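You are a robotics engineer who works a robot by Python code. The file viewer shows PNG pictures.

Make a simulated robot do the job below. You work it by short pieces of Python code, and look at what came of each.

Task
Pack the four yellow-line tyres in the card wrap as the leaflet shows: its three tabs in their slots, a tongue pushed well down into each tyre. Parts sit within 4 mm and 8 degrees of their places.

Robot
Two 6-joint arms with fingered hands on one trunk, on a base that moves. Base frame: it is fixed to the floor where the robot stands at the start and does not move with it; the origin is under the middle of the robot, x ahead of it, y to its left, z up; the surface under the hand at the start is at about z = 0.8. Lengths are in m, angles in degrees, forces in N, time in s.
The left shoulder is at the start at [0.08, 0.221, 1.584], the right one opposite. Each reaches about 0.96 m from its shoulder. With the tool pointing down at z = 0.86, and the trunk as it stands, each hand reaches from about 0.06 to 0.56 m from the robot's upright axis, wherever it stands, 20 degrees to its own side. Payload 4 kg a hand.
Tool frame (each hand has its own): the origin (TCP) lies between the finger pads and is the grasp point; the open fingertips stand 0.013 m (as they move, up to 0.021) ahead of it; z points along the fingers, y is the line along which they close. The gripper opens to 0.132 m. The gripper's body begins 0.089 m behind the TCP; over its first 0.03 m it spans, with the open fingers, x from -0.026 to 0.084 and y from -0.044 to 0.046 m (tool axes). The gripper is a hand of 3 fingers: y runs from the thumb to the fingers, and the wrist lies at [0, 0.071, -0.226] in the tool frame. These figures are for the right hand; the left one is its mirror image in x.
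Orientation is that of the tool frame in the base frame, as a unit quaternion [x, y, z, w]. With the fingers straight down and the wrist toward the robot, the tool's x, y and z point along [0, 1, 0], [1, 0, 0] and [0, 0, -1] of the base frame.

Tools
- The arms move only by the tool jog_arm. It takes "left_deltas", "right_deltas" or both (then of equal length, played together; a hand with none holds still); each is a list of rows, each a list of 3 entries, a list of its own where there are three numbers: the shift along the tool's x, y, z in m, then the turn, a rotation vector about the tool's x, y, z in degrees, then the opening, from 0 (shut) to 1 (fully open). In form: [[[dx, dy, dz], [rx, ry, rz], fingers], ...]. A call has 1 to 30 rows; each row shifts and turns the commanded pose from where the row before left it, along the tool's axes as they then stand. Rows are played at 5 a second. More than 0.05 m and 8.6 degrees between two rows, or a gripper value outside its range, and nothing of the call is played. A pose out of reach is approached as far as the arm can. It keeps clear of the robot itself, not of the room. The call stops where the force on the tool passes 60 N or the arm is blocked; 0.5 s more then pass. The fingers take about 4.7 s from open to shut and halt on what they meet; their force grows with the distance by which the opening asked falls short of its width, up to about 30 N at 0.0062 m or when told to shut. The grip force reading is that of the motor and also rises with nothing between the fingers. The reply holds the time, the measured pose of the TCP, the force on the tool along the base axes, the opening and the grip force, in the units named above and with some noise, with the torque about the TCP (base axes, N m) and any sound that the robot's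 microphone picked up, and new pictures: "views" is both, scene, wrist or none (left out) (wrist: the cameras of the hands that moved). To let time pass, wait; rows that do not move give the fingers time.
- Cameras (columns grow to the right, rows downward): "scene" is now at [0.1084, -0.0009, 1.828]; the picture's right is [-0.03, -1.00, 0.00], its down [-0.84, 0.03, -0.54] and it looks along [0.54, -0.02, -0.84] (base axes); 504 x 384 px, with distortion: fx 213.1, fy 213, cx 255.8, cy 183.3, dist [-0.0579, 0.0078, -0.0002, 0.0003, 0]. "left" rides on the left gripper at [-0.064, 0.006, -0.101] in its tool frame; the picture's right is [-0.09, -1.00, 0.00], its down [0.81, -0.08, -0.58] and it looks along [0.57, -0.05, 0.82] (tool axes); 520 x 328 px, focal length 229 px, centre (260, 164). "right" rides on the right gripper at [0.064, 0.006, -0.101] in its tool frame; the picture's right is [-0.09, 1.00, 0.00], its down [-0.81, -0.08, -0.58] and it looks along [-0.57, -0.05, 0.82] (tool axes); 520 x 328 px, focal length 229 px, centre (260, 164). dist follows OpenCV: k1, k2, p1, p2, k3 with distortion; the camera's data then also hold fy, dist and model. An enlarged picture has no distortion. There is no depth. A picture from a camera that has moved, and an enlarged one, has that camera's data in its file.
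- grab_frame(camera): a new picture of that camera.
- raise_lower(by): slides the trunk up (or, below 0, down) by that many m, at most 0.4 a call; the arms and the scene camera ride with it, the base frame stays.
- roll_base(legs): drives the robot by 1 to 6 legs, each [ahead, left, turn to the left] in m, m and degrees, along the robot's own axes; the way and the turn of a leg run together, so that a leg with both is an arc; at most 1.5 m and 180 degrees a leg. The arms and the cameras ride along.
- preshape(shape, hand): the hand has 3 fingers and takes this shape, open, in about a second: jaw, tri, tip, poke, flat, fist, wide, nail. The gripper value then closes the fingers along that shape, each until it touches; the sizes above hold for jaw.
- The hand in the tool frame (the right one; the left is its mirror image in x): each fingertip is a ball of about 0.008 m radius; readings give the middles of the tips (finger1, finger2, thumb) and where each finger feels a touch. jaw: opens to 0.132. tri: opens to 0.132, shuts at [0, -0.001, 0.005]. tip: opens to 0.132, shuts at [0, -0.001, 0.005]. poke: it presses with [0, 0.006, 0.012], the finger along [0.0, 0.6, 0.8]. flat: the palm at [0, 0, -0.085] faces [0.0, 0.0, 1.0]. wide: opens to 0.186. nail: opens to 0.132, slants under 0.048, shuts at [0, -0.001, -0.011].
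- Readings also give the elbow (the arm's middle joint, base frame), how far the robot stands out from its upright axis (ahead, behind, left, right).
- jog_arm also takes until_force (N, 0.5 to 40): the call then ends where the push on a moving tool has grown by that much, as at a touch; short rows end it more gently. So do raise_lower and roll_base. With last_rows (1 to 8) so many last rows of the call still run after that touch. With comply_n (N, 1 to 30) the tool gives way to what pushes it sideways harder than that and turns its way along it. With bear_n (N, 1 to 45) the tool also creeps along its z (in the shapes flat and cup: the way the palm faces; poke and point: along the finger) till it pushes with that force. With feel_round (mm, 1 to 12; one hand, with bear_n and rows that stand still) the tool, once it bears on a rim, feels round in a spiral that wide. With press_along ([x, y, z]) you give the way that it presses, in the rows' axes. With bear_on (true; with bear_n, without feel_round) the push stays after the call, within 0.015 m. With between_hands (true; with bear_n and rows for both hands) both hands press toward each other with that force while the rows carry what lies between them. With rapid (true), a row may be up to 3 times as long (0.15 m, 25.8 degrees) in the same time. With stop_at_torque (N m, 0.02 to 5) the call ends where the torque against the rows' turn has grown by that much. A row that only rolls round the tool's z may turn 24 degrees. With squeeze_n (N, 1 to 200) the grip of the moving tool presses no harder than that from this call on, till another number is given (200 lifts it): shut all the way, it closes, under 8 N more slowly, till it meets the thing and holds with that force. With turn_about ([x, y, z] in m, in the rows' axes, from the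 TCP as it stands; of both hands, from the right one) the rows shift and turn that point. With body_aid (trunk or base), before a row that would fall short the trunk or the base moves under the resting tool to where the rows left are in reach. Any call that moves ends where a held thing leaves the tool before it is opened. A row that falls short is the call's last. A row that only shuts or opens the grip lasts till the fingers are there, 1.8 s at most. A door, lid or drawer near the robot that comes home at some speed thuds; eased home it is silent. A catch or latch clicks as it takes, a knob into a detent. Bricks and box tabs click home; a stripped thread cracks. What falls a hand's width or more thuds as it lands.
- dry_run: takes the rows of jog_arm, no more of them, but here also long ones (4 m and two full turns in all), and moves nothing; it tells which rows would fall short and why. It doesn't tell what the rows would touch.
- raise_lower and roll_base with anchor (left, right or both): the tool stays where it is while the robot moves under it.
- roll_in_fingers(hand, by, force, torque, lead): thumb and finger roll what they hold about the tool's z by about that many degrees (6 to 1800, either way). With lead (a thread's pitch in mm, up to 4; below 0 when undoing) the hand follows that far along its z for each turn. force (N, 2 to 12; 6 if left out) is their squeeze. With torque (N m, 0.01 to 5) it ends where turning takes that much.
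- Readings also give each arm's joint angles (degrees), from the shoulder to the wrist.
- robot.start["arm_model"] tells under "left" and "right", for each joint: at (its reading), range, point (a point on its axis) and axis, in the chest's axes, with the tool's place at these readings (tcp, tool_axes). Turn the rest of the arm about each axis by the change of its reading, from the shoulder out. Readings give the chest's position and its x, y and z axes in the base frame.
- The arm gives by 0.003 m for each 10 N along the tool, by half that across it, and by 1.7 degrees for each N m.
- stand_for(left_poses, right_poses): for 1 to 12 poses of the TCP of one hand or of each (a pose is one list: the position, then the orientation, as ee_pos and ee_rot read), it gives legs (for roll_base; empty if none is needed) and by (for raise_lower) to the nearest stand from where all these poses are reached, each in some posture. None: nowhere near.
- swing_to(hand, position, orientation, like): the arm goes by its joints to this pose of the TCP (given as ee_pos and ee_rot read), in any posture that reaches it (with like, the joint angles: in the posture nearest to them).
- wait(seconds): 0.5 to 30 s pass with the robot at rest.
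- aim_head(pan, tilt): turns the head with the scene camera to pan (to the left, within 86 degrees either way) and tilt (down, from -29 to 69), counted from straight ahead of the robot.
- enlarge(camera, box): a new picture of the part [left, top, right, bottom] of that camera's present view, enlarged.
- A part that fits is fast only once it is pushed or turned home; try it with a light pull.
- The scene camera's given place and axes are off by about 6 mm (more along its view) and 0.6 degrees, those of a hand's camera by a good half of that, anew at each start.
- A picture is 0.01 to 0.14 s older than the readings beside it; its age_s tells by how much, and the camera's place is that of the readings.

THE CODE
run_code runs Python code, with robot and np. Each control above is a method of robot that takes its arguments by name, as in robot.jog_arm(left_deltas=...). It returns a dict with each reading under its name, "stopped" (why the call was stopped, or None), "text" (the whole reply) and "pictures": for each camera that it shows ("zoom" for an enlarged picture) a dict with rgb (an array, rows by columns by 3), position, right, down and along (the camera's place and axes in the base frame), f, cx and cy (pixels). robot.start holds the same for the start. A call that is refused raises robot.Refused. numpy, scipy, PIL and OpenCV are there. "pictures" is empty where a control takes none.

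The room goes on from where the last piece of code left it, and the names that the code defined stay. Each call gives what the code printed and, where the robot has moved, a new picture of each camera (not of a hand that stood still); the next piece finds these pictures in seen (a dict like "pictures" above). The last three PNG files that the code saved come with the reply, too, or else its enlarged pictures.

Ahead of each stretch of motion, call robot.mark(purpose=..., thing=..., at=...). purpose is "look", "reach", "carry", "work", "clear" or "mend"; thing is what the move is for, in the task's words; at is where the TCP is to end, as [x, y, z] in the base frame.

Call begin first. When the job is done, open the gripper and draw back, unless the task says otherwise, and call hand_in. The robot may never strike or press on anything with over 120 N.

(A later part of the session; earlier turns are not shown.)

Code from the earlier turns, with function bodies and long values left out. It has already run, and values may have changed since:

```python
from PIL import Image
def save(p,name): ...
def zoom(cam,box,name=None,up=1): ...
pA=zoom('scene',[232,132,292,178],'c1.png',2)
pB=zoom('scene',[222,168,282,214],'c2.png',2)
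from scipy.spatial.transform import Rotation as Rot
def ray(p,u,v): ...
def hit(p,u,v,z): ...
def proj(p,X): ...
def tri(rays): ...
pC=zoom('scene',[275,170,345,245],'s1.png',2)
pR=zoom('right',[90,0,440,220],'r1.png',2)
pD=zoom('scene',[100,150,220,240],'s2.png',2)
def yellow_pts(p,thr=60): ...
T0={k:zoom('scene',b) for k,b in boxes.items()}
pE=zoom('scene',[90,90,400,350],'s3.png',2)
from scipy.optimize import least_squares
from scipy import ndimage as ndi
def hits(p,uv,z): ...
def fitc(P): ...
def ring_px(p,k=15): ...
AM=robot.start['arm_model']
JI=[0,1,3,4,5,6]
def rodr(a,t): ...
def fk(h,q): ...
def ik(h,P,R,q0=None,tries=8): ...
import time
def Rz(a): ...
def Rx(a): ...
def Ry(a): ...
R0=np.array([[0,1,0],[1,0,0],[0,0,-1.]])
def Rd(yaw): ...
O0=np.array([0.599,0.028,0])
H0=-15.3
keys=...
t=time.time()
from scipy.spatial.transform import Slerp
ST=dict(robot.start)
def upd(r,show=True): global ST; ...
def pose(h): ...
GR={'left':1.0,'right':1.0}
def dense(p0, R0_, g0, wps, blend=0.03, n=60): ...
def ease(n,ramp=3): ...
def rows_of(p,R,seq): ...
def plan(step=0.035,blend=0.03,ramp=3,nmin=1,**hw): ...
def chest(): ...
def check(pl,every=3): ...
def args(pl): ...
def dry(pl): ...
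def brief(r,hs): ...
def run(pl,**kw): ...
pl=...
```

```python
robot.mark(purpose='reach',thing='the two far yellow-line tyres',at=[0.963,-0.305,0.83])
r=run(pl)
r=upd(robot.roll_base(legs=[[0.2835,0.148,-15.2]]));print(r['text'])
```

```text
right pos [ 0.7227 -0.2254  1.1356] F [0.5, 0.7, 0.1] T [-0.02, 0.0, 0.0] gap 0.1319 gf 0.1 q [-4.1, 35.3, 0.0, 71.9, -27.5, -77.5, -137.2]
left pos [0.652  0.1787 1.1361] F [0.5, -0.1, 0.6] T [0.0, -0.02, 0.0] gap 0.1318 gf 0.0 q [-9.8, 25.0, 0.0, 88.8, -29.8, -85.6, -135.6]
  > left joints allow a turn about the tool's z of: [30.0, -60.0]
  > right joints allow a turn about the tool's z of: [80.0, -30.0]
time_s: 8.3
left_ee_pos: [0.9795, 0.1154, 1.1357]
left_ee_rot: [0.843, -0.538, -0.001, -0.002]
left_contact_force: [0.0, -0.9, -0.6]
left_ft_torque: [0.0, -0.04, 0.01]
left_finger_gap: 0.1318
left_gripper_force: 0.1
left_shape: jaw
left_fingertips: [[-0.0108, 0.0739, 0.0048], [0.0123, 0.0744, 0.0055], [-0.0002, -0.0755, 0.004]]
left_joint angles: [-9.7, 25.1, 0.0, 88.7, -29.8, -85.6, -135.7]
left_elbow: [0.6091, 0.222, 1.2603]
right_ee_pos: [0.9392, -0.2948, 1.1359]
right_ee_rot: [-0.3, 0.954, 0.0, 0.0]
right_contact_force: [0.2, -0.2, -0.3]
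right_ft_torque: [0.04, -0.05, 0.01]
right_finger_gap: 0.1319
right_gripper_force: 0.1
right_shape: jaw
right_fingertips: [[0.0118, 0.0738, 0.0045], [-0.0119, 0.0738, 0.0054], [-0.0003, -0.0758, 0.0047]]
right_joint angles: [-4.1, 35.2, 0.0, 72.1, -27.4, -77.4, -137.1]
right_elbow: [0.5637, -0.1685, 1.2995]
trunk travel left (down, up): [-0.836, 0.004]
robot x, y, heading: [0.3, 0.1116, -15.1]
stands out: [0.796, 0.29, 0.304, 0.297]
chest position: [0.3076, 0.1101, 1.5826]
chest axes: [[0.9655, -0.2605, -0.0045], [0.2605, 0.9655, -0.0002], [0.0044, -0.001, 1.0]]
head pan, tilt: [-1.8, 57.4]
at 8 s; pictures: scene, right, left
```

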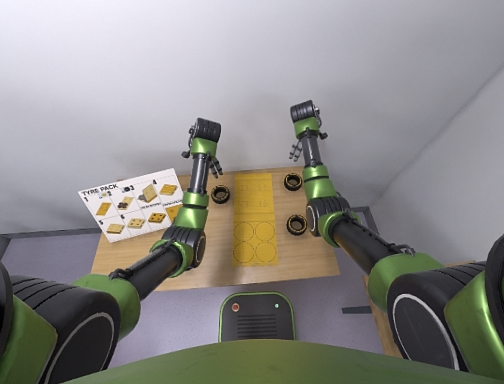

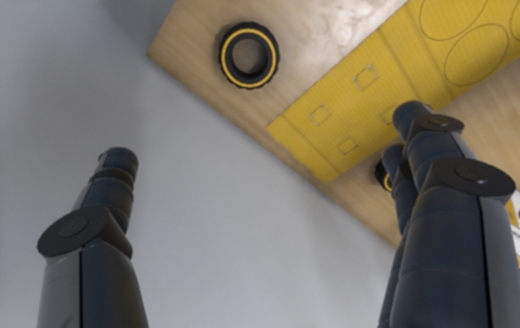

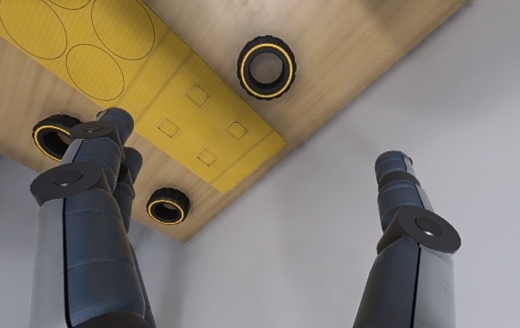

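```python
V={}
def snap(name,cam,box):
    p=zoom(cam,box);p['cam']=cam;V[name]=p;return p
def show(names,fn,up=2):
    ims=[np.asarray(V[n]['rgb']) if isinstance(n,str) else n for n in names]
    H=max(i.shape[0] for i in ims)
    im=np.hstack([np.pad(i,((0,H-i.shape[0]),(0,0),(0,0))) for i in ims]).astype(np.uint8)
    Image.fromarray(im).resize((int(im.shape[1]*up),int(im.shape[0]*up)),Image.LANCZOS).save(fn)
V['s0A']=pA;V['s0B']=pB;pA['cam']=pB['cam']='scene'
snap('s1A','scene',[220,168,290,222]);snap('s1B','scene',[220,216,290,270])
snap('s1RF','scene',[275,168,311,196]);snap('s1LF','scene',[203,180,239,208]);snap('s1RN','scene',[278,210,314,238])
snap('r1A','right',[205,10,465,185]);snap('r1B','right',[350,0,520,110])
snap('l1A','left',[90,25,350,200]);snap('l1B','left',[0,0,180,115]);snap('l1RF','left',[120,175,220,240])
r=upd(robot.raise_lower(by=-0.18));brief(r,['left','right']);print(r['chest position'])
snap('s2A','scene',[214,150,294,210]);snap('s2B','scene',[214,200,294,261])
snap('s2RF','scene',[278,148,318,178]);snap('s2LF','scene',[196,162,236,192]);snap('s2RN','scene',[283,195,325,227])
show(['s2A'],'a.png');show(['s2B'],'b.png')
```

```text
left pos [0.9769 0.1151 0.9569] F [0.5, -0.7, 0.3] T [0.0, 0.01, 0.01] gap 0.1318 gf 0.1 q [-9.7, 25.2, 0.0, 88.8, -29.8, -85.7, -135.8]
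right pos [ 0.9393 -0.2956  0.9585] F [0.2, -0.4, 0.4] T [-0.02, 0.04, -0.03] gap 0.1319 gf 0.0 q [-4.0, 35.3, 0.0, 72.1, -27.3, -77.4, -137.2]
[0.3041, 0.1097, 1.4042]
at 11 s; pictures: scene, right, left, a.png, b.png
```

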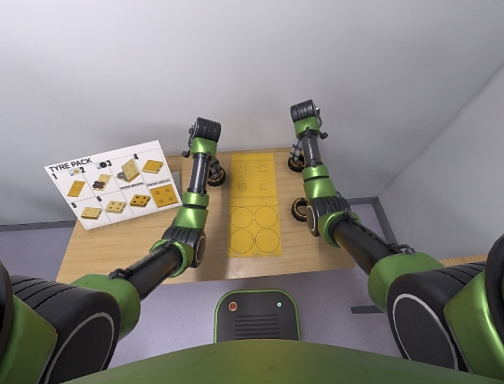

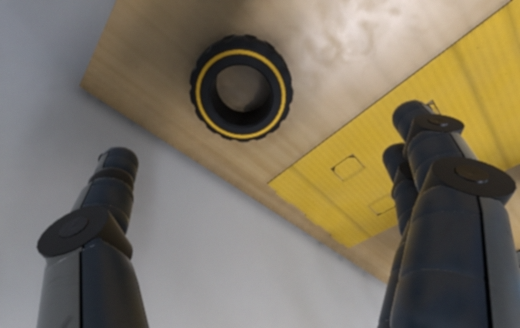

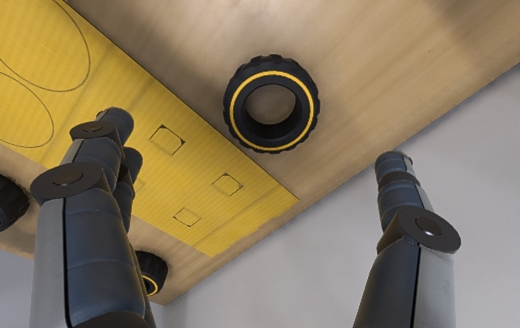

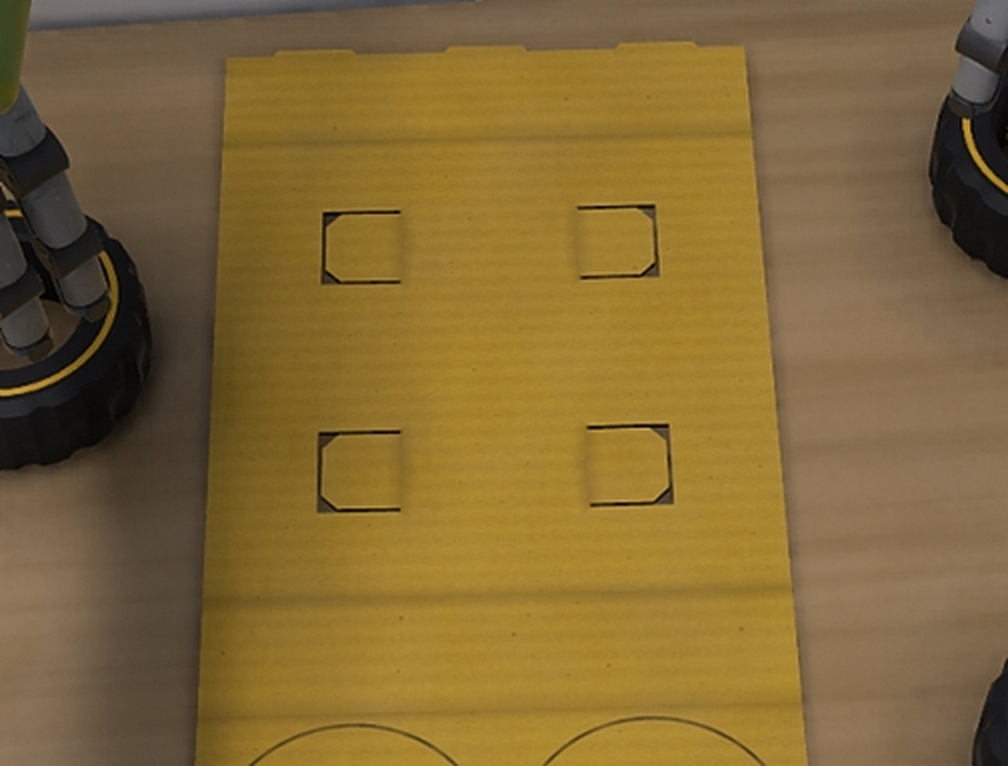

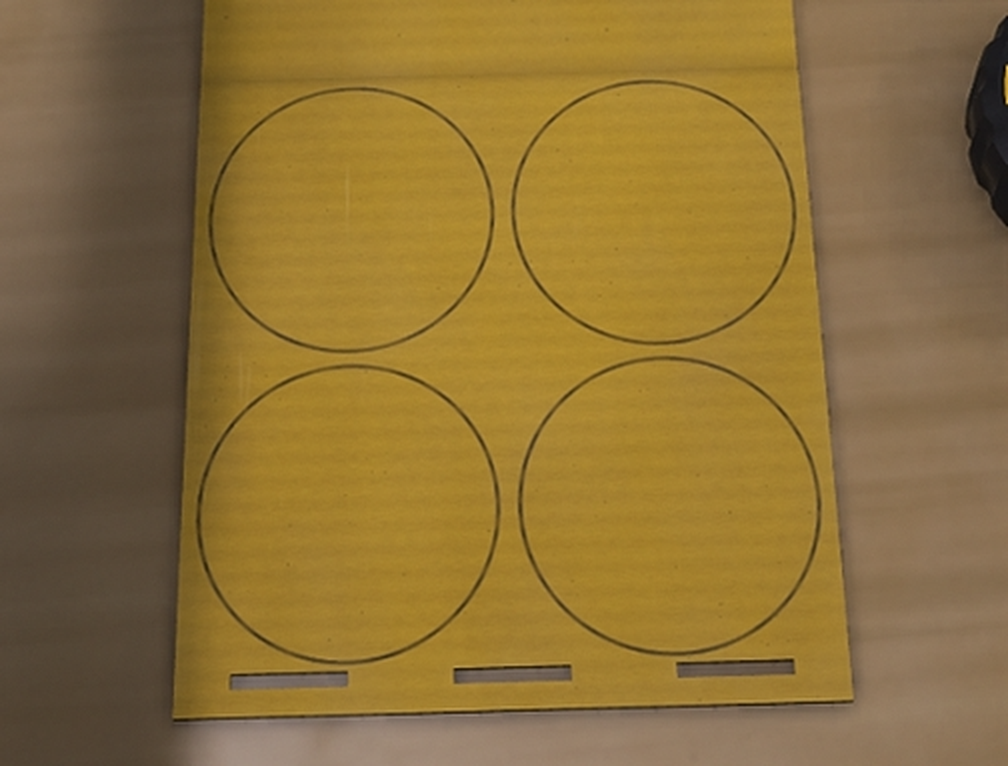

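```python
snap('l2A','left',[130,100,330,265]);snap('l2B','left',[0,0,200,160]);snap('l2LF','left',[190,45,350,160])
snap('r2A','right',[250,130,420,255]);snap('r2RF','right',[160,28,320,148])
snap('l2E','left',[200,140,310,210])
show(['l2A'],'a.png');show(['r2A'],'b.png');show(['l2E'],'c.png')
```

```text
at 11 s; pictures: a.png, b.png, c.png
```

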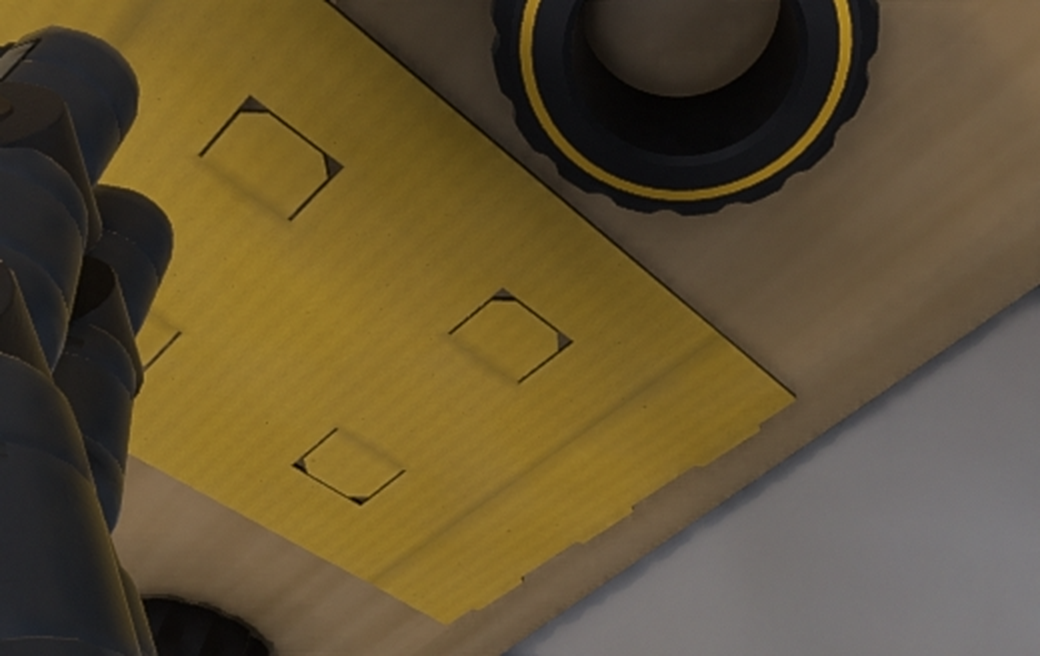

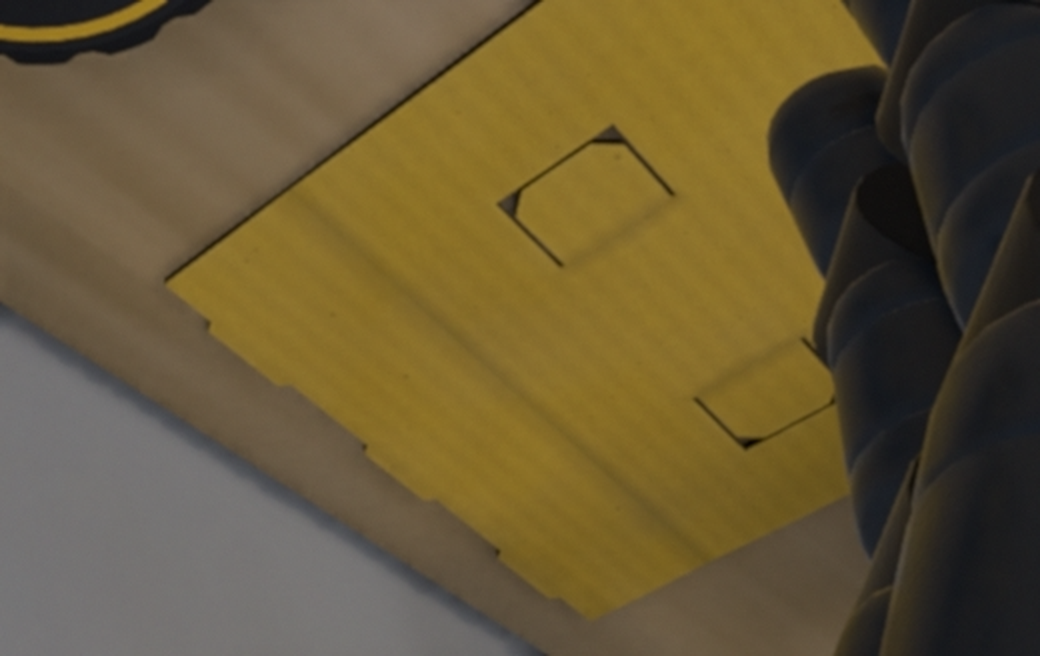

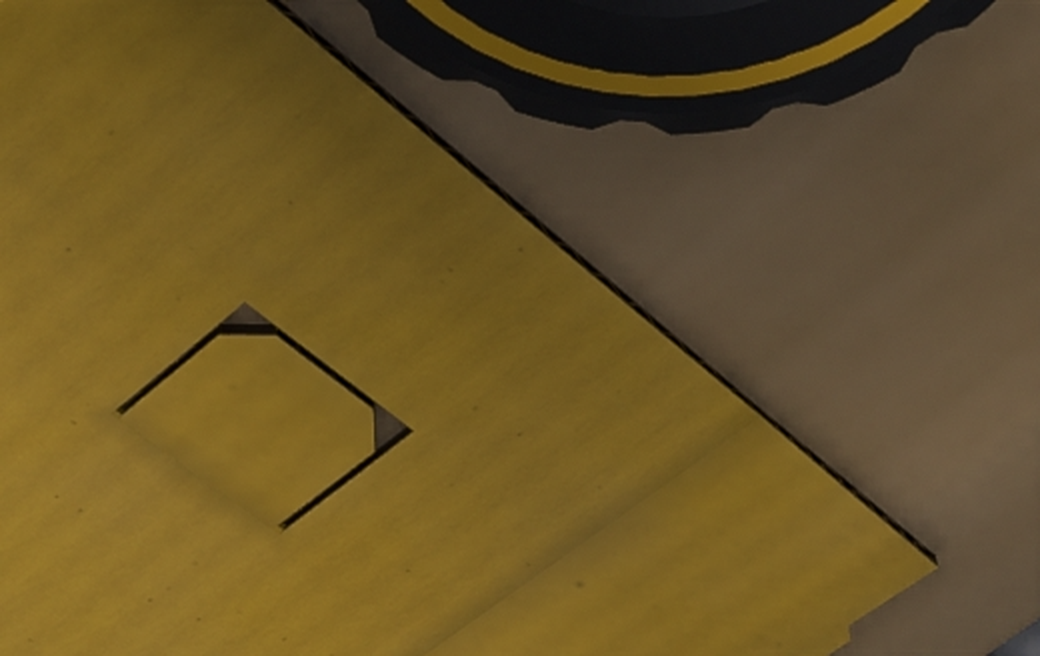

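```python
show(['l1A'],'a.png');show(['r1A'],'b.png');show(['s1B'],'c.png')
```

```text
at 11 s; pictures: a.png, b.png, c.png
```

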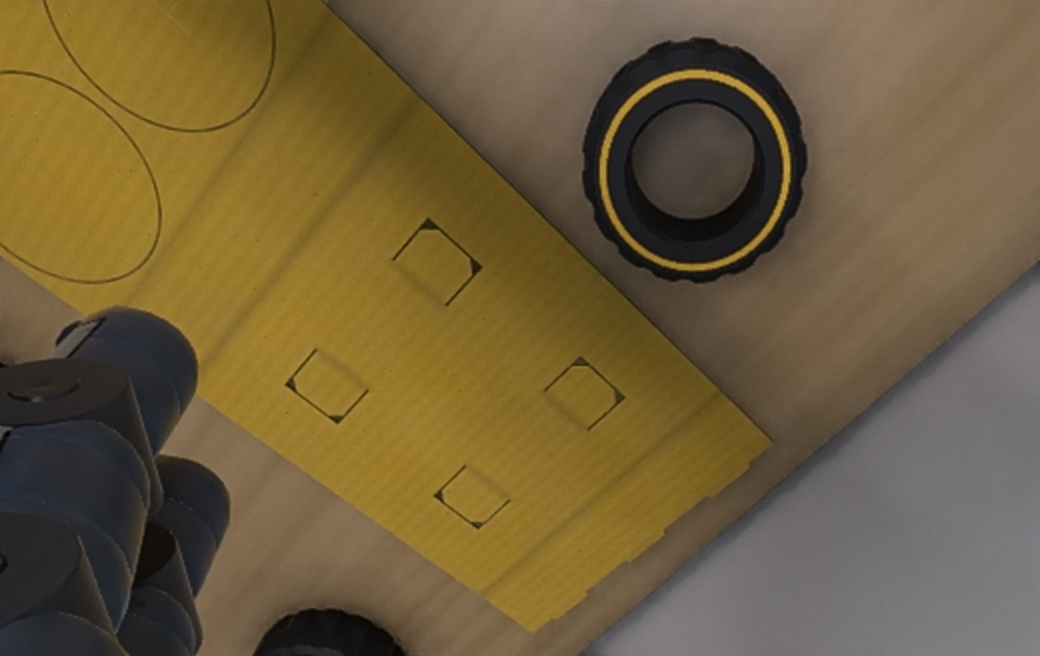

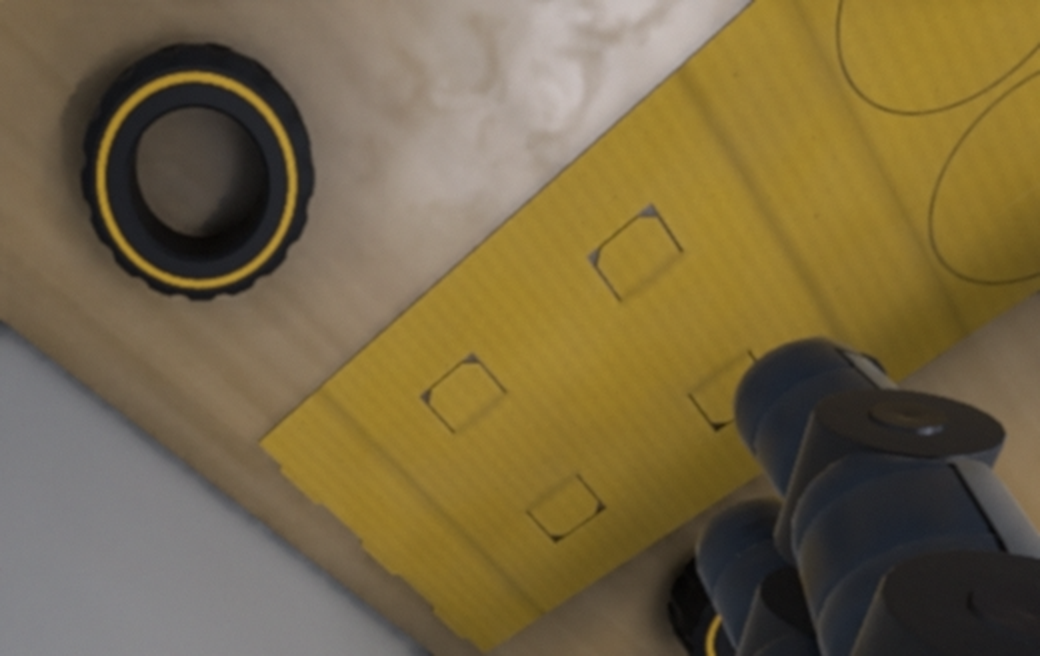

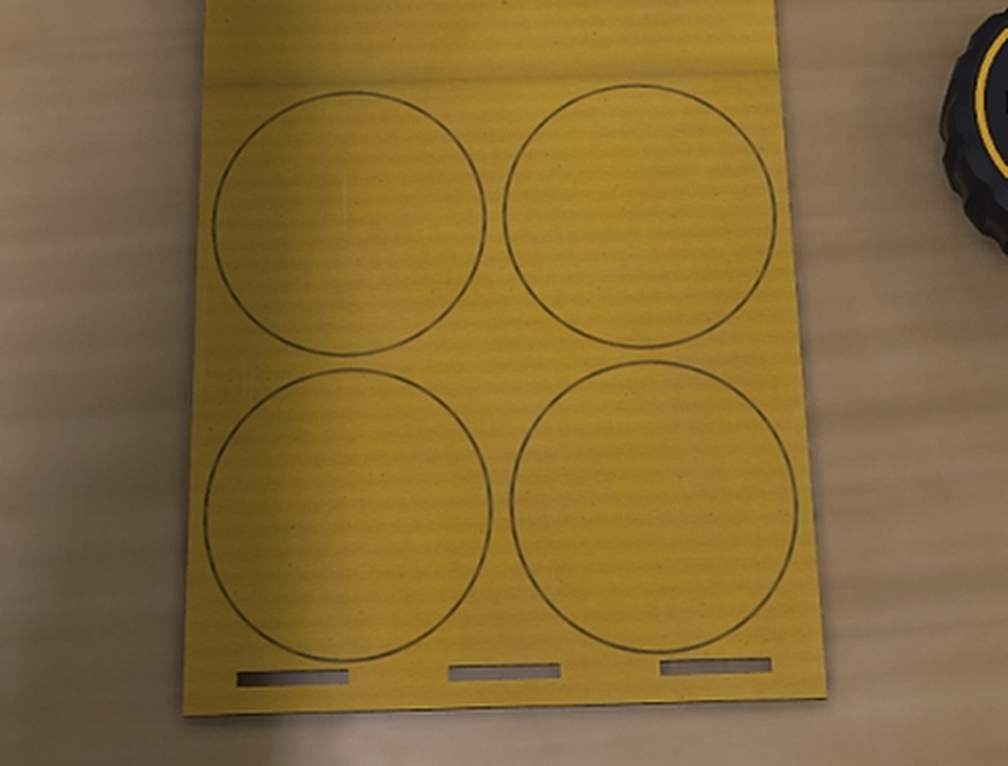

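```python
PK={'s0A':dict(BL=(333,79),BR=(860,170),LFf=(385,243),LFn=(365,310),RFf=(719,302),RFn=(702,371),LNf=(319,446),LNn=(297,517),RNf=(666,510),RNn=(648,585)),
's0B':dict(FL=(107,616),FR=(749,757)),'s1B':dict(FL=(184,714),FR=(826,696)),
's2A':dict(BL=(226,58),BR=(745,45),LFf=(323,212),LFn=(321,284),RFf=(656,204),RFn=(659,276),LNf=(318,432),LNn=(317,512),RNf=(670,424),RNn=(674,504)),
's2B':dict(FL=(173,718),FR=(853,699)),
'l1A':dict(BL=(773,441),BR=(534,632),LFf=(625,397),LFn=(580,356),LNf=(482,267),LNn=(428,217),RFf=(476,529),RFn=(433,495),RNf=(337,423),RNn=(285,384)),
'l2A':dict(BL=(796,397),BR=(448,625),LFf=(573,342),LFn=(503,288),LNf=(344,167),LNn=(250,95),RFf=(361,505),RFn=(291,465)),
'r1A':dict(BR=(260,442),BL=(486,652),RFf=(421,398),RFn=(473,353),RNf=(587,258),RNn=(652,203),LFf=(556,543),LFn=(606,508),LNf=(717,431)),
'r2A':dict(BR=(165,281),BL=(592,620),RFf=(498,204),RFn=(613,124),LFf=(746,449))}
for k,p in T0.items(): p['cam']='scene';V['s0'+k]=p
CAL={c:np.zeros(6) for c in('scene','left','right')}
def cor(p,e=None):
    if e is None:e=CAL[p['cam']]
    M=np.array([p['right'],p['down'],p['along']]).T
    M2=M@Rot.from_rotvec(e[:3]).as_matrix()
    q=dict(p);q['position']=np.array(p['position'])+M@e[3:];q['right'],q['down'],q['along']=M2.T;return q
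def sub(a,n=60):
    return a[np.random.RandomState(0).choice(len(a),min(n,len(a)),replace=False)]
def binned(uv,P,c,nb=48):
    a=np.arctan2(P[:,1]-c[1],P[:,0]-c[0]);b=((a+np.pi)/(2*np.pi)*nb).astype(int)
    cnt=np.bincount(b,minlength=nb+1);md=np.median(cnt[cnt>0])
    return np.array([uv[b==i].mean(0) for i in range(nb) if cnt[i]>max(2,0.4*md)])
def tyre_px(p,c,z,k=25):
    a=np.asarray(p['rgb']).astype(float);yl=a[...,0]-a[...,2]
    op=ndi.grey_opening(yl,size=(k,k));m=(yl-op>50)&(op<18)
    uv=np.argwhere(m)[:,::-1]+.5;P=hits(cor(p),uv,z);c=np.array(c[:2]);r=.040
    for tol in(.02,.008,.004,.0025):
        s=np.abs(np.linalg.norm(P[:,:2]-c,axis=1)-r)<tol
        if s.sum()<30:return None
        c,r,sd=fitc(P[s])
    return binned(uv[s],P[s],c),c,r,sd
def print_px(p,c,z,tol0=.009):
    a=np.asarray(p['rgb']).astype(float);g=a[...,0]
    cl=ndi.grey_closing(g,size=(7,7));yl=ndi.median_filter((a[...,0]-a[...,2])/(a[...,0]+1),9)
    m=(cl-g>0.17*cl)&ndi.binary_erosion(yl>.55,iterations=2)
    uv=np.argwhere(m)[:,::-1]+.5;P=hits(cor(p),uv,z)[:,:2];c=np.array(c[:2]);r=.0485
    best=(0,c)
    for dx in np.arange(-tol0,tol0+1e-4,.001):
        for dy in np.arange(-tol0,tol0+1e-4,.001):
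            n=(np.abs(np.linalg.norm(P-c-[dx,dy],axis=1)-r)<.0012).sum()
            if n>best[0]:best=(n,c+[dx,dy])
    c=best[1]
    for tol in(.002,.0015):
        s=np.abs(np.linalg.norm(P-c,axis=1)-r)<tol
        if s.sum()<150:return None
        c,r,sd=fitc(P[s])
    return binned(uv[s],P[s],c),c,r,sd
TY=dict(RN=[.7195,-.225],RF=[.963,-.305],LF=[1.002,.1015],LN=[.7118,.3285])
TOBS=[];ROBS=[]
for v,t in [('s0RN','RN'),('s0RF','RF'),('s0LF','LF'),('s0LN','LN'),('s1RF','RF'),('s1LF','LF'),('s1RN','RN'),('r1A','RF'),('l1A','LF'),('l1RF','RF'),('l2LF','LF'),('r2RF','RF')]:
    o=tyre_px(V[v],TY[t],.85)
    if o: print(v,t,len(o[0]),o[1:]);TOBS.append((v,t,o[0]))
RG0=dict(LF=[.773,.0342],RF=[.7454,-.0662],LN=[.6742,.0613],RN=[.6464,-.0392])
for v in['s0B','s1B','s2B','l1A','l1B','l2B','r1A','r1B']:
    for t in RG0:
        o=print_px(V[v],np.array(RG0[t])-[.005,0],.81,.014)
        if o and abs(o[2]-.0485)<.003: print(v,t,len(o[0]),o[1:]);ROBS.append((v,t,o[0]))
```

```text
s0RN RN 48 (array([ 0.7161, -0.224 ]), np.float64(0.040082965000135425), np.float64(0.0009775110567968642))
s0RF RF 48 (array([ 0.9583, -0.3035]), np.float64(0.04021896785794387), np.float64(0.0010306100953512915))
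s0LF LF 48 (array([0.9971, 0.1007]), np.float64(0.04010643225620572), np.float64(0.001026190368535487))
s0LN LN 48 (array([0.7085, 0.3266]), np.float64(0.039908469550179154), np.float64(0.0009609291035614611))
s1RF RF 48 (array([ 0.9583, -0.3049]), np.float64(0.040084771588020235), np.float64(0.0009926527767653308))
s1LF LF 48 (array([0.9972, 0.0987]), np.float64(0.03992327984524287), np.float64(0.0009654117259593588))
s1RN RN 48 (array([ 0.7174, -0.2255]), np.float64(0.039987492871724484), np.float64(0.0009264837562535494))
r1A RF 48 (array([ 0.9537, -0.3059]), np.float64(0.03986895447345626), np.float64(0.0012374712807977834))
l1A LF 48 (array([1.0009, 0.099 ]), np.float64(0.03945038162659831), np.float64(0.0011264298788525523))
l1RF RF 48 (array([ 0.9584, -0.299 ]), np.float64(0.03948175042854289), np.float64(0.0010915141450814289))
l2LF LF 48 (array([0.9974, 0.1009]), np.float64(0.038861904321645886), np.float64(0.0008734943646717256))
r2RF RF 48 (array([ 0.9526, -0.3077]), np.float64(0.03955246947833522), np.float64(0.0009118548815971975))
s0B LF 48 (array([0.7674, 0.0338]), np.float64(0.048199184044104816), np.float64(0.0004949320440196463))
s0B RF 48 (array([ 0.74  , -0.0657]), np.float64(0.048179402008551), np.float64(0.0004937008173173848))
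s0B LN 48 (array([0.6693, 0.0608]), np.float64(0.04813586530147695), np.float64(0.0004761979298525798))
s0B RN 48 (array([ 0.6419, -0.0387]), np.float64(0.048121517148353124), np.float64(0.0004886990382350567))
s1B LF 48 (array([0.7682, 0.0318]), np.float64(0.04808907200697911), np.float64(0.0004649127061900401))
s1B RF 48 (array([ 0.7409, -0.0677]), np.float64(0.04808892260728202), np.float64(0.0004707219678124019))
s1B LN 48 (array([0.6705, 0.0588]), np.float64(0.04804261178842477), np.float64(0.00045557535663051353))
s1B RN 48 (array([ 0.6431, -0.0406]), np.float64(0.04803330294224682), np.float64(0.00045560290469267683))
s2B LF 48 (array([0.7659, 0.033 ]), np.float64(0.04803031484037902), np.float64(0.00044336918051293554))
s2B RF 48 (array([ 0.7386, -0.0664]), np.float64(0.04802724569435267), np.float64(0.0004482945597070386))
s2B LN 48 (array([0.6684, 0.06  ]), np.float64(0.04797709793021472), np.float64(0.00044768742452338134))
s2B RN 48 (array([ 0.641 , -0.0393]), np.float64(0.04796970735579147), np.float64(0.0004545267157599574))
l1A LF 26 (array([0.7736, 0.0343]), np.float64(0.047454440504931555), np.float64(0.00040157109144889987))
l1A RF 32 (array([ 0.7455, -0.064 ]), np.float64(0.04753887160139271), np.float64(0.0004404199235448768))
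l1B LF 38 (array([0.7736, 0.0344]), np.float64(0.047502210554800695), np.float64(0.0004093062991322358))
l1B RF 48 (array([ 0.7456, -0.0639]), np.float64(0.04745951422879991), np.float64(0.000410486760842205))
l1B LN 10 (array([0.6776, 0.0612]), np.float64(0.04689008597438545), np.float64(0.00041117088503757224))
l1B RN 32 (array([ 0.6496, -0.0363]), np.float64(0.047380779485763164), np.float64(0.0004228576647081424))
l2B LF 28 (array([0.773 , 0.0371]), np.float64(0.046981481884308805), np.float64(0.00040607647669323833))
l2B RF 26 (array([ 0.7451, -0.06  ]), np.float64(0.0470471530921631), np.float64(0.00040574884179516373))
r1A LF 22 (array([0.7654, 0.0315]), np.float64(0.04827668155436149), np.float64(0.00032150471050410777))
r1A RF 19 (array([ 0.7378, -0.0681]), np.float64(0.04794634483194157), np.float64(0.00037067965410010585))
r1B LF 48 (array([0.7656, 0.0313]), np.float64(0.04809688406918394), np.float64(0.00040193450417836557))
r1B RF 26 (array([ 0.7377, -0.0681]), np.float64(0.048012599529327696), np.float64(0.0004074952502873119))
r1B LN 11 (array([0.668 , 0.0586]), np.float64(0.04807841741804104), np.float64(0.0004011356655454324))
at 11 s; pictures: none, as the robot has not moved
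```

```python
G=dict(ox=.595,oy=.028,hd=-15.35,zc=.808,zt=.845,W=.105,L=.516,ta=.314,tb=.416,hw=.016,vo=.066,ra=.063,rb=.165,rv=.0516,rr=.048,ry=.04)
for t in TY: G['x'+t],G['y'+t]=TY[t]
def cardpts(g):
    d=dict(FL=(0,g['W']),FR=(0,-g['W']),BL=(g['L'],g['W']),BR=(g['L'],-g['W']))
    for s,sg in(('L',1),('R',-1)):
        for f,t in(('N',g['ta']),('F',g['tb'])):
            d[s+f+'f']=(t+g['hw'],sg*g['vo']);d[s+f+'n']=(t-g['hw'],sg*g['vo'])
    return d
def ringc(t,g=None):
    g=g or G;return np.array([g['ra'] if t[1]=='N' else g['rb'],g['rv']*(1 if t[0]=='L' else -1)])
def toC(X,g=None):
    g=g or G;return (np.asarray(X)-[g['ox'],g['oy'],0])@Rz(g['hd'])
def toW(u,v=None,z=None):
    if v is None:u,v,z=u
    return Rz(G['hd'])@np.array([u,v,z])+[G['ox'],G['oy'],0]
PRI=[]
def bundle():
    gk=list(G);cams=list(CAL);sts=sorted({v[:2] for v in list(PK)+[o[0] for o in TOBS+ROBS]})
    x0=np.r_[[G[k] for k in gk],np.concatenate([CAL[c] for c in cams]),np.zeros(6*len(sts))]
    def un(x):
        n=len(gk);return dict(zip(gk,x[:n])),{c:x[n+6*i:n+6*i+6] for i,c in enumerate(cams)},{s:x[n+18+6*i:n+24+6*i] for i,s in enumerate(sts)}
    def f(x):
        g,cal,st=un(x);res=[];cp=cardpts(g);cache={}
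        def cv(v):
            if v not in cache:cache[v]=cor(V[v],cal[V[v]['cam']]+st[v[:2]])
            return cache[v]
        for v,d in PK.items():
            P=toC(hits(cv(v),np.array(list(d.values()))/2,g['zc']),g)[:,:2];res.append(((P-[cp[k] for k in d])/.0008).ravel())
        for v,t,uv in TOBS:
            P=hits(cv(v),uv,g['zt'])[:,:2];res.append((np.linalg.norm(P-[g['x'+t],g['y'+t]],axis=1)-g['ry'])/.0005)
        for v,t,uv in ROBS:
            P=toC(hits(cv(v),uv,g['zc']),g)[:,:2];res.append((np.linalg.norm(P-ringc(t,g),axis=1)-g['rr'])/.0005)
        for c in cams: res.append(cal[c]/(np.r_[[.008]*3,.004,.004,.008]*(1 if c=='scene' else .55)))
        for s in sts: res.append(st[s]/np.r_[[.001]*3,[.0005]*3])
        for fn in PRI: res.append(np.atleast_1d(fn(g,cal)))
        return np.concatenate(res)
    s=least_squares(f,x0,loss='soft_l1',f_scale=2,x_scale='jac',max_nfev=30)
    g,cal,st=un(s.x);G.update(g);CAL.update(cal)
    sd=np.sqrt(np.diag(np.linalg.pinv(s.jac.T@s.jac)))
    print('rms',np.sqrt(np.mean(s.fun**2)));print({k:(round(float(v),4),round(float(e),4)) for (k,v),e in zip(G.items(),sd)});print(CAL)
bundle()
```

```text
rms 0.21000196709334157
{'ox': (0.5934, 0.0018), 'oy': (0.0289, 0.0016), 'hd': (-15.8158, 0.1288), 'zc': (0.8048, 0.0024), 'zt': (0.8439, 0.0024), 'W': (0.1058, 0.0003), 'L': (0.5153, 0.0011), 'ta': (0.317, 0.0008), 'tb': (0.4189, 0.0009), 'hw': (0.0172, 0.0001), 'vo': (0.0651, 0.0002), 'ra': (0.0635, 0.0004), 'rb': (0.1654, 0.0005), 'rv': (0.0519, 0.0001), 'rr': (0.0483, 0.0001), 'ry': (0.0401, 0.0001), 'xRN': (0.714, 0.0017), 'yRN': (-0.2251, 0.0015), 'xRF': (0.955, 0.0017), 'yRF': (-0.3057, 0.0015), 'xLF': (0.998, 0.0018), 'yLF': (0.0995, 0.0018), 'xLN': (0.7112, 0.0021), 'yLN': (0.329, 0.0019)}
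{'scene': array([-0.0069, -0.0012,  0.0074,  0.0019, -0.0043, -0.0014]), 'left': array([ 0.003 , -0.0018, -0.0026, -0.0007, -0.0004, -0.0021]), 'right': array([-0.0002, -0.001 ,  0.0027,  0.0003, -0.0005,  0.003 ])}
at 11 s; pictures: none, as the robot has not moved
```

```python
def Rc(R): return Rz(G['hd'])@R
RG={'right':Rc(Rd(141)),'left':Rc(Rd(-141))}
def gp(h,t,z): return np.array([G['x'+t],G['y'+t],z])+RG[h]@[0,.001,0]
robot.mark(purpose='reach',thing='the two far yellow-line tyres',at=gp('right','RF',.831).tolist())
pl=plan(step=.025,right=[(gp('right','RF',.90),RG['right'],.92),(gp('right','RF',.831),None,.9)],left=[(gp('left','LF',.90),RG['left'],.92),(gp('left','LF',.831),None,.9)])
check(pl,10)
r=run(pl);print(gp('right','RF',.831),gp('left','LF',.831));print(r['left_fingertips'],r['right_fingertips'],r['chest position'])
```

```text
right 0 [ 0.9411 -0.2967  0.9516] [  -4.   36.   69.  -27.  -76. -136.] 0.0
right 7 [ 0.9545 -0.3049  0.831 ] [  -3.   41.   40.  -33.  -54. -124.] 0.0
left 0 [0.9793 0.1132 0.9502] [  -9.   26.   86.  -30.  -84. -135.] 0.0
left 7 [0.997  0.0991 0.831 ] [ -10.   27.   63.  -32.  -65. -125.] 0.0
right pos [ 0.9539 -0.3033  0.828 ] F [0.2, 0.3, -0.3] T [0.0, 0.01, -0.01] gap 0.1206 gf 0.0 q [-3.5, 39.6, 0.0, 42.8, -32.3, -55.5, -124.9]
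left pos [0.9986 0.0975 0.8306] F [0.0, 0.2, -0.6] T [0.03, -0.03, 0.01] gap 0.1189 gf 0.0 q [-10.0, 26.8, 0.0, 64.9, -31.7, -65.8, -125.4]
  > left joints allow a turn about the tool's z of: [30.0, -70.0]
  > right joints allow a turn about the tool's z of: [20.0, -30.0]
[ 0.9545 -0.3049  0.831 ] [0.997  0.0991 0.831 ]
[[-0.0115, 0.0674, 0.0047], [0.0126, 0.0669, 0.0052], [-0.0002, -0.0694, 0.003]] [[0.0118, 0.0672, 0.0057], [-0.0119, 0.0683, 0.0043], [0.0, -0.0678, 0.0051]] [0.3045, 0.1095, 1.4041]
at 13 s; pictures: scene, right, left
```

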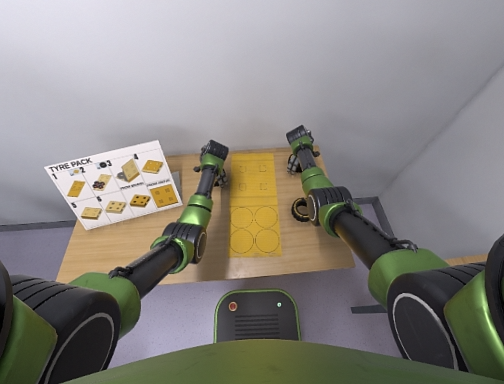

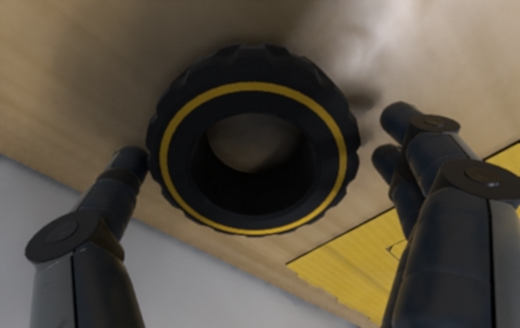

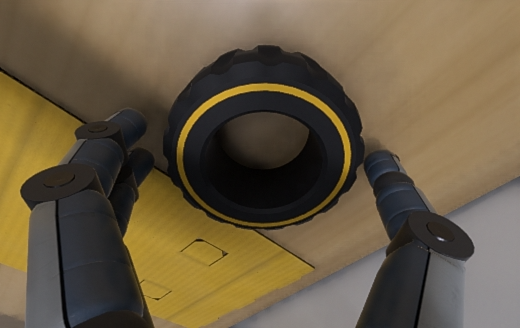

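```python
snap('r3RF','right',[100,35,420,245]);snap('l3LF','left',[100,35,420,245]);snap('l3A','left',[120,205,330,328]);snap('r3A','right',[270,220,420,328])
for v,t in(('r3RF','RF'),('l3LF','LF')):
    o=tyre_px(V[v],[G['x'+t],G['y'+t]],G['zt'],k=31);print(v,len(o[0]),o[1:]);TOBS.append((v,t,o[0]))
show(['l3A'],'a.png');show(['r3A'],'b.png')
bundle()
for h,t in(('right','RF'),('left','LF')):
    p,R=pose(h);print(h,R.T@(np.array([G['x'+t],G['y'+t],G['zt']])-p),Rot.from_matrix(RG[h].T@R).as_rotvec(degrees=True))
```

```text
r3RF 48 (array([ 0.9533, -0.3045]), np.float64(0.0402938434718812), np.float64(0.0008428115153546345))
l3LF 48 (array([0.9982, 0.0987]), np.float64(0.0399086953883302), np.float64(0.0008643463988615089))
rms 0.22246971755458222
{'ox': (0.5928, 0.0018), 'oy': (0.0291, 0.0016), 'hd': (-15.8301, 0.1286), 'zc': (0.805, 0.0024), 'zt': (0.8441, 0.0024), 'W': (0.1058, 0.0003), 'L': (0.5155, 0.0009), 'ta': (0.3171, 0.0006), 'tb': (0.419, 0.0008), 'hw': (0.0172, 0.0001), 'vo': (0.0651, 0.0002), 'ra': (0.0636, 0.0003), 'rb': (0.1654, 0.0004), 'rv': (0.052, 0.0001), 'rr': (0.0483, 0.0001), 'ry': (0.0401, 0.0001), 'xRN': (0.7134, 0.0016), 'yRN': (-0.2251, 0.0015), 'xRF': (0.9545, 0.0016), 'yRF': (-0.3057, 0.0015), 'xLF': (0.9976, 0.0018), 'yLF': (0.0996, 0.0017), 'xLN': (0.7107, 0.0021), 'yLN': (0.3293, 0.0018)}
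{'scene': array([-0.0069, -0.001 ,  0.0076,  0.0017, -0.004 , -0.0024]), 'left': array([ 0.003 , -0.0018, -0.0024, -0.0009, -0.0008, -0.0029]), 'right': array([ 0.0005, -0.0005,  0.0033, -0.0003, -0.0004,  0.0029])}
right [ 0.0009 -0.0023 -0.0161] [-0.0692  0.2184 -0.2004]
left [-0.0023  0.0001 -0.0135] [0.1587 0.0326 0.183 ]
at 13 s; pictures: a.png, b.png
```

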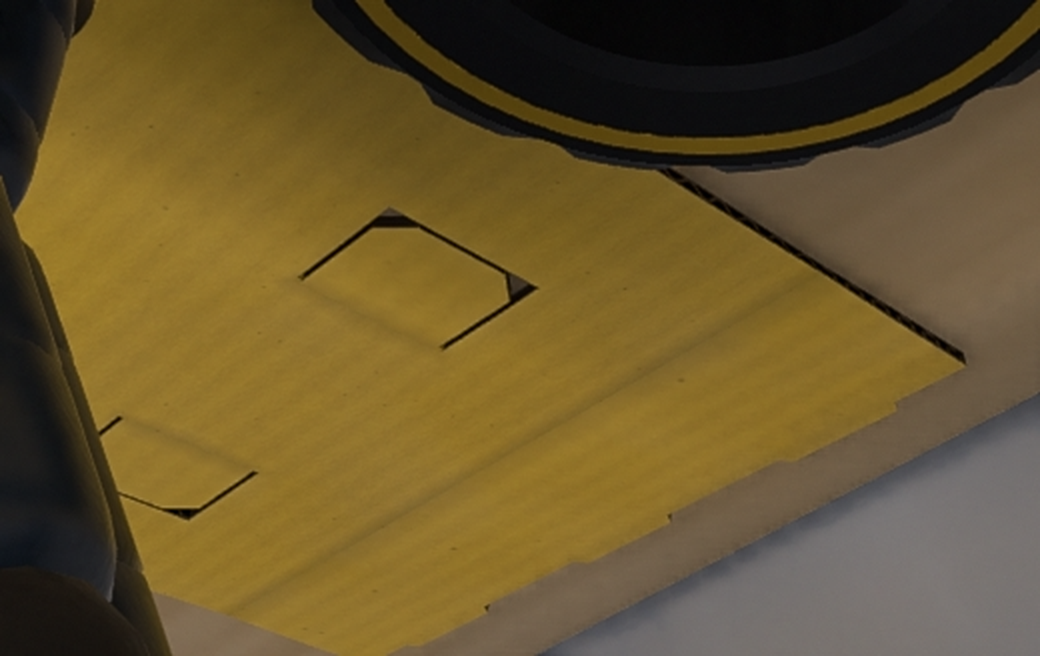

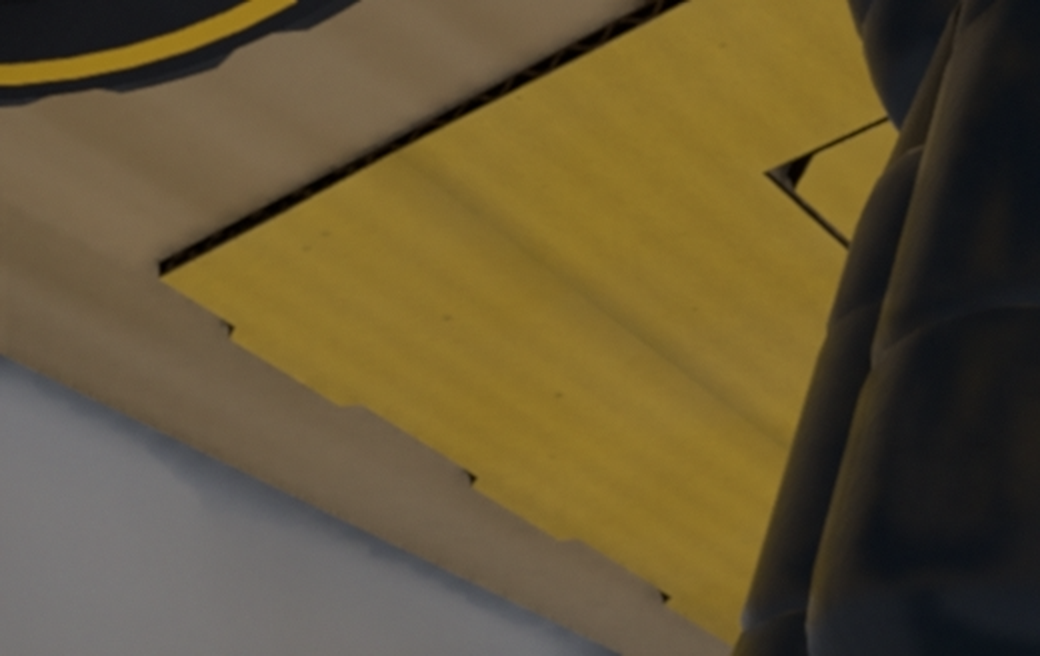

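```python
def grip(sq=None,n=1,**hg):
    kw={} if sq is None else dict(squeeze_n=sq)
    r=upd(robot.jog_arm(**{h+'_deltas':[[[0,0,0],[0,0,0],g]]*n for h,g in hg.items()},**kw));GR.update(hg);brief(r,hg.keys());return r
r=grip(sq=10,left=.6,right=.6)
print(r['left_fingertips'],r['right_fingertips'])
def inhand(h,name,zoff):
    p=snap(name,h,[100,35,420,245]);P,R=pose(h)
    o=tyre_px(p,P[:2],P[2]+zoff,k=31);X=R.T@(np.r_[o[1],P[2]+zoff]-P);print(h,'tyre in hand',X,o[2]);return X
ZO={h:G['zt']-pose(h)[0][2] for h in('left','right')}
IH={h:inhand(h,'tmp',ZO[h]) for h in ZO}
if .09<r['right_finger_gap']<.1:
    tgt=toW(*ringc('RF'),G['zt']+.003)-RG['right']@IH['right']
    robot.mark(purpose='carry',thing='yellow-line tyre to the far right ring',at=tgt.tolist())
    p0=pose('right')[0]
    pl=plan(step=.035,blend=.04,right=[(p0+[0,0,.07],RG['right']),(toW(.27,-.08,.9),),(tgt+[0,0,.055],),(tgt+[0,0,.025],)])
    r=run(pl);print(tgt)
```

```text
left pos [0.9985 0.0975 0.8306] F [0.7, 0.9, 0.9] T [-0.01, 0.02, 0.02] gap 0.0941 gf 9.7 q [-10.0, 26.8, 0.0, 65.0, -31.6, -65.8, -125.4]
right pos [ 0.9538 -0.3032  0.8277] F [0.5, 0.2, 0.1] T [-0.02, -0.02, 0.0] gap 0.0943 gf 10.1 q [-3.5, 39.6, 0.0, 42.8, -32.2, -55.5, -124.9]
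  > left_mean force: [0.12, 0.0, 0.01]
  > left_touch: [[-0.0109, 0.0491, 0.0058], [0.0105, 0.0492, 0.0059], [-0.0006, -0.0489, 0.0038]]
  > right_mean force: [-0.19, -0.2, 0.11]
  > right_touch: [[0.01, 0.0489, 0.0049], [-0.0114, 0.0491, 0.0054], [-0.0013, -0.0497, 0.004]]
  > left joints allow a turn about the tool's z of: [30.0, -70.0]
  > right joints allow a turn about the tool's z of: [20.0, -30.0]
[[-0.0125, 0.0558, 0.0051], [0.0119, 0.0559, 0.0055], [-0.0002, -0.0547, 0.004]] [[0.0116, 0.0538, 0.005], [-0.012, 0.0546, 0.0056], [0.0002, -0.0556, 0.0041]]
left tyre in hand [-0.0016  0.0027 -0.0135] 0.04017120893711933
right tyre in hand [ 0.0007  0.0022 -0.0164] 0.04046761403599398
right pos [ 0.7385 -0.0673  0.8567] F [0.3, 0.7, -0.8] T [0.02, -0.01, 0.01] gap 0.0939 gf 10.2 q [-32.0, 2.3, 0.0, 102.8, -37.9, -90.3, -113.3]
  > left_touch: [[-0.0107, 0.0497, 0.0042], [0.0096, 0.0485, 0.0056], [-0.0011, -0.0488, 0.0042]]
  > right_touch: [[0.0109, 0.0477, 0.0053], [-0.0104, 0.0488, 0.0043], [-0.0013, -0.0487, 0.0034]]
  > right joints allow a turn about the tool's z of: [40.0, -50.0]
[ 0.7396 -0.0674  0.8307]
at 18 s; pictures: scene, right, left, 053_zoom.png, 054_zoom.png
```

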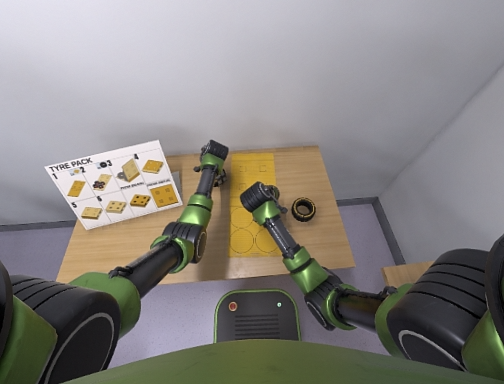

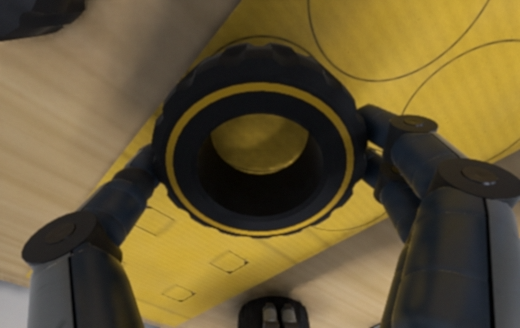

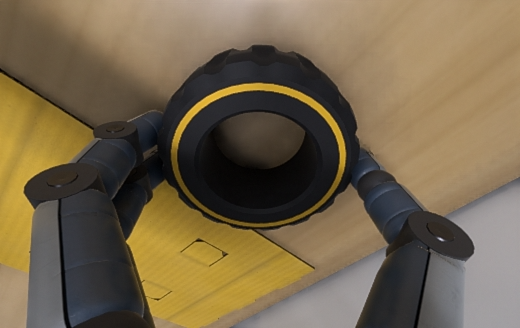

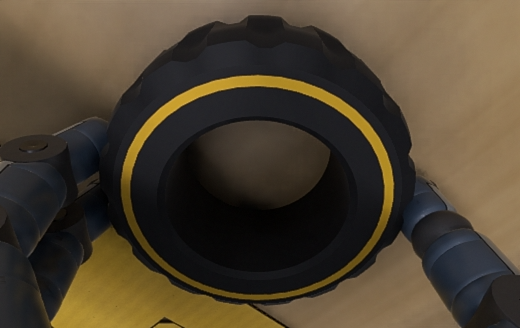

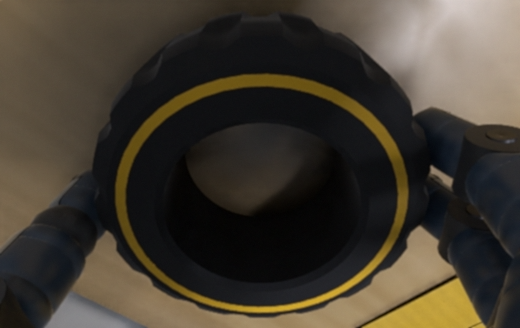

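```python
def addrings(v):
    for t in RG0:
        o=print_px(V[v],toW(*ringc(t),0),G['zc'],.004)
        if o and abs(o[2]-G['rr'])<.002 and len(o[0])>8: print(v,t,len(o[0]),toC(np.r_[o[1],0])[:2]-ringc(t),round(o[2],4));ROBS.append((v,t,o[0]))
snap('r4A','right',[200,0,520,245]);addrings('r4A')
snap('r4B','right',[130,200,290,310]);show(['r4B'],'a.png')
def hand_prior(h,v,y0):
    P,R=pose(h);p=V[v];z=P[2]+ZO[h];uv=tyre_px(p,P[:2],z,k=31)[0]
    def fn(g,cal):
        c,r,_=fitc(hits(cor(p,cal[h]),uv,z));o=cor(p,cal[h])['position'];X=o+(np.r_[c,z]-o)*g['ry']/r
        d=R.T@(X-P);return [(d[1]-y0)/.0007,d[0]/.002]
    PRI.append(fn)
inhand('right','r4T',ZO['right']);inhand('left','l4T',ZO['left'])
hand_prior('right','r4T',-.001);hand_prior('left','l4T',-.0003)
bundle()
IH={h:inhand(h,'tmp',ZO[h]) for h in ZO}
print(toC(pose('right')[0]+pose('right')[1]@IH['right']),ringc('RF'))
```

```text
r4A RF 12 [0.     0.0007] 0.0486
r4A LN 15 [-0.0006  0.0009] 0.0486
r4A RN 22 [-0.0004  0.0006] 0.0484
right tyre in hand [-0.0007  0.0008 -0.0164] 0.040098850444971766
left tyre in hand [-0.0015  0.0027 -0.0135] 0.04015529684979941
rms 0.2294312518614272
{'ox': (0.595, 0.0009), 'oy': (0.0292, 0.0008), 'hd': (-15.8869, 0.0876), 'zc': (0.8037, 0.0022), 'zt': (0.8428, 0.0022), 'W': (0.1059, 0.0002), 'L': (0.5159, 0.0008), 'ta': (0.3173, 0.0006), 'tb': (0.4193, 0.0006), 'hw': (0.0172, 0.0001), 'vo': (0.0652, 0.0002), 'ra': (0.0636, 0.0003), 'rb': (0.1656, 0.0004), 'rv': (0.052, 0.0001), 'rr': (0.0483, 0.0001), 'ry': (0.0402, 0.0001), 'xRN': (0.7154, 0.0008), 'yRN': (-0.2252, 0.0007), 'xRF': (0.9566, 0.0008), 'yRF': (-0.3062, 0.0008), 'xLF': (1.0001, 0.0007), 'yLF': (0.0994, 0.0008), 'xLN': (0.7133, 0.001), 'yLN': (0.3296, 0.0009)}
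{'scene': array([-0.0068, -0.0006,  0.0085,  0.001 , -0.0051, -0.0009]), 'left': array([ 0.003 , -0.0024, -0.0017,  0.0013, -0.0003, -0.0012]), 'right': array([ 0.0006, -0.001 ,  0.0046, -0.0017,  0.0002,  0.0049])}
left tyre in hand [-0.0011  0.0004 -0.0135] 0.03967473752338076
right tyre in hand [-0.0011 -0.0007 -0.0164] 0.03946505051571642
[ 0.1657 -0.0531  0.8731] [ 0.1656 -0.052 ]
at 18 s; pictures: a.png
```

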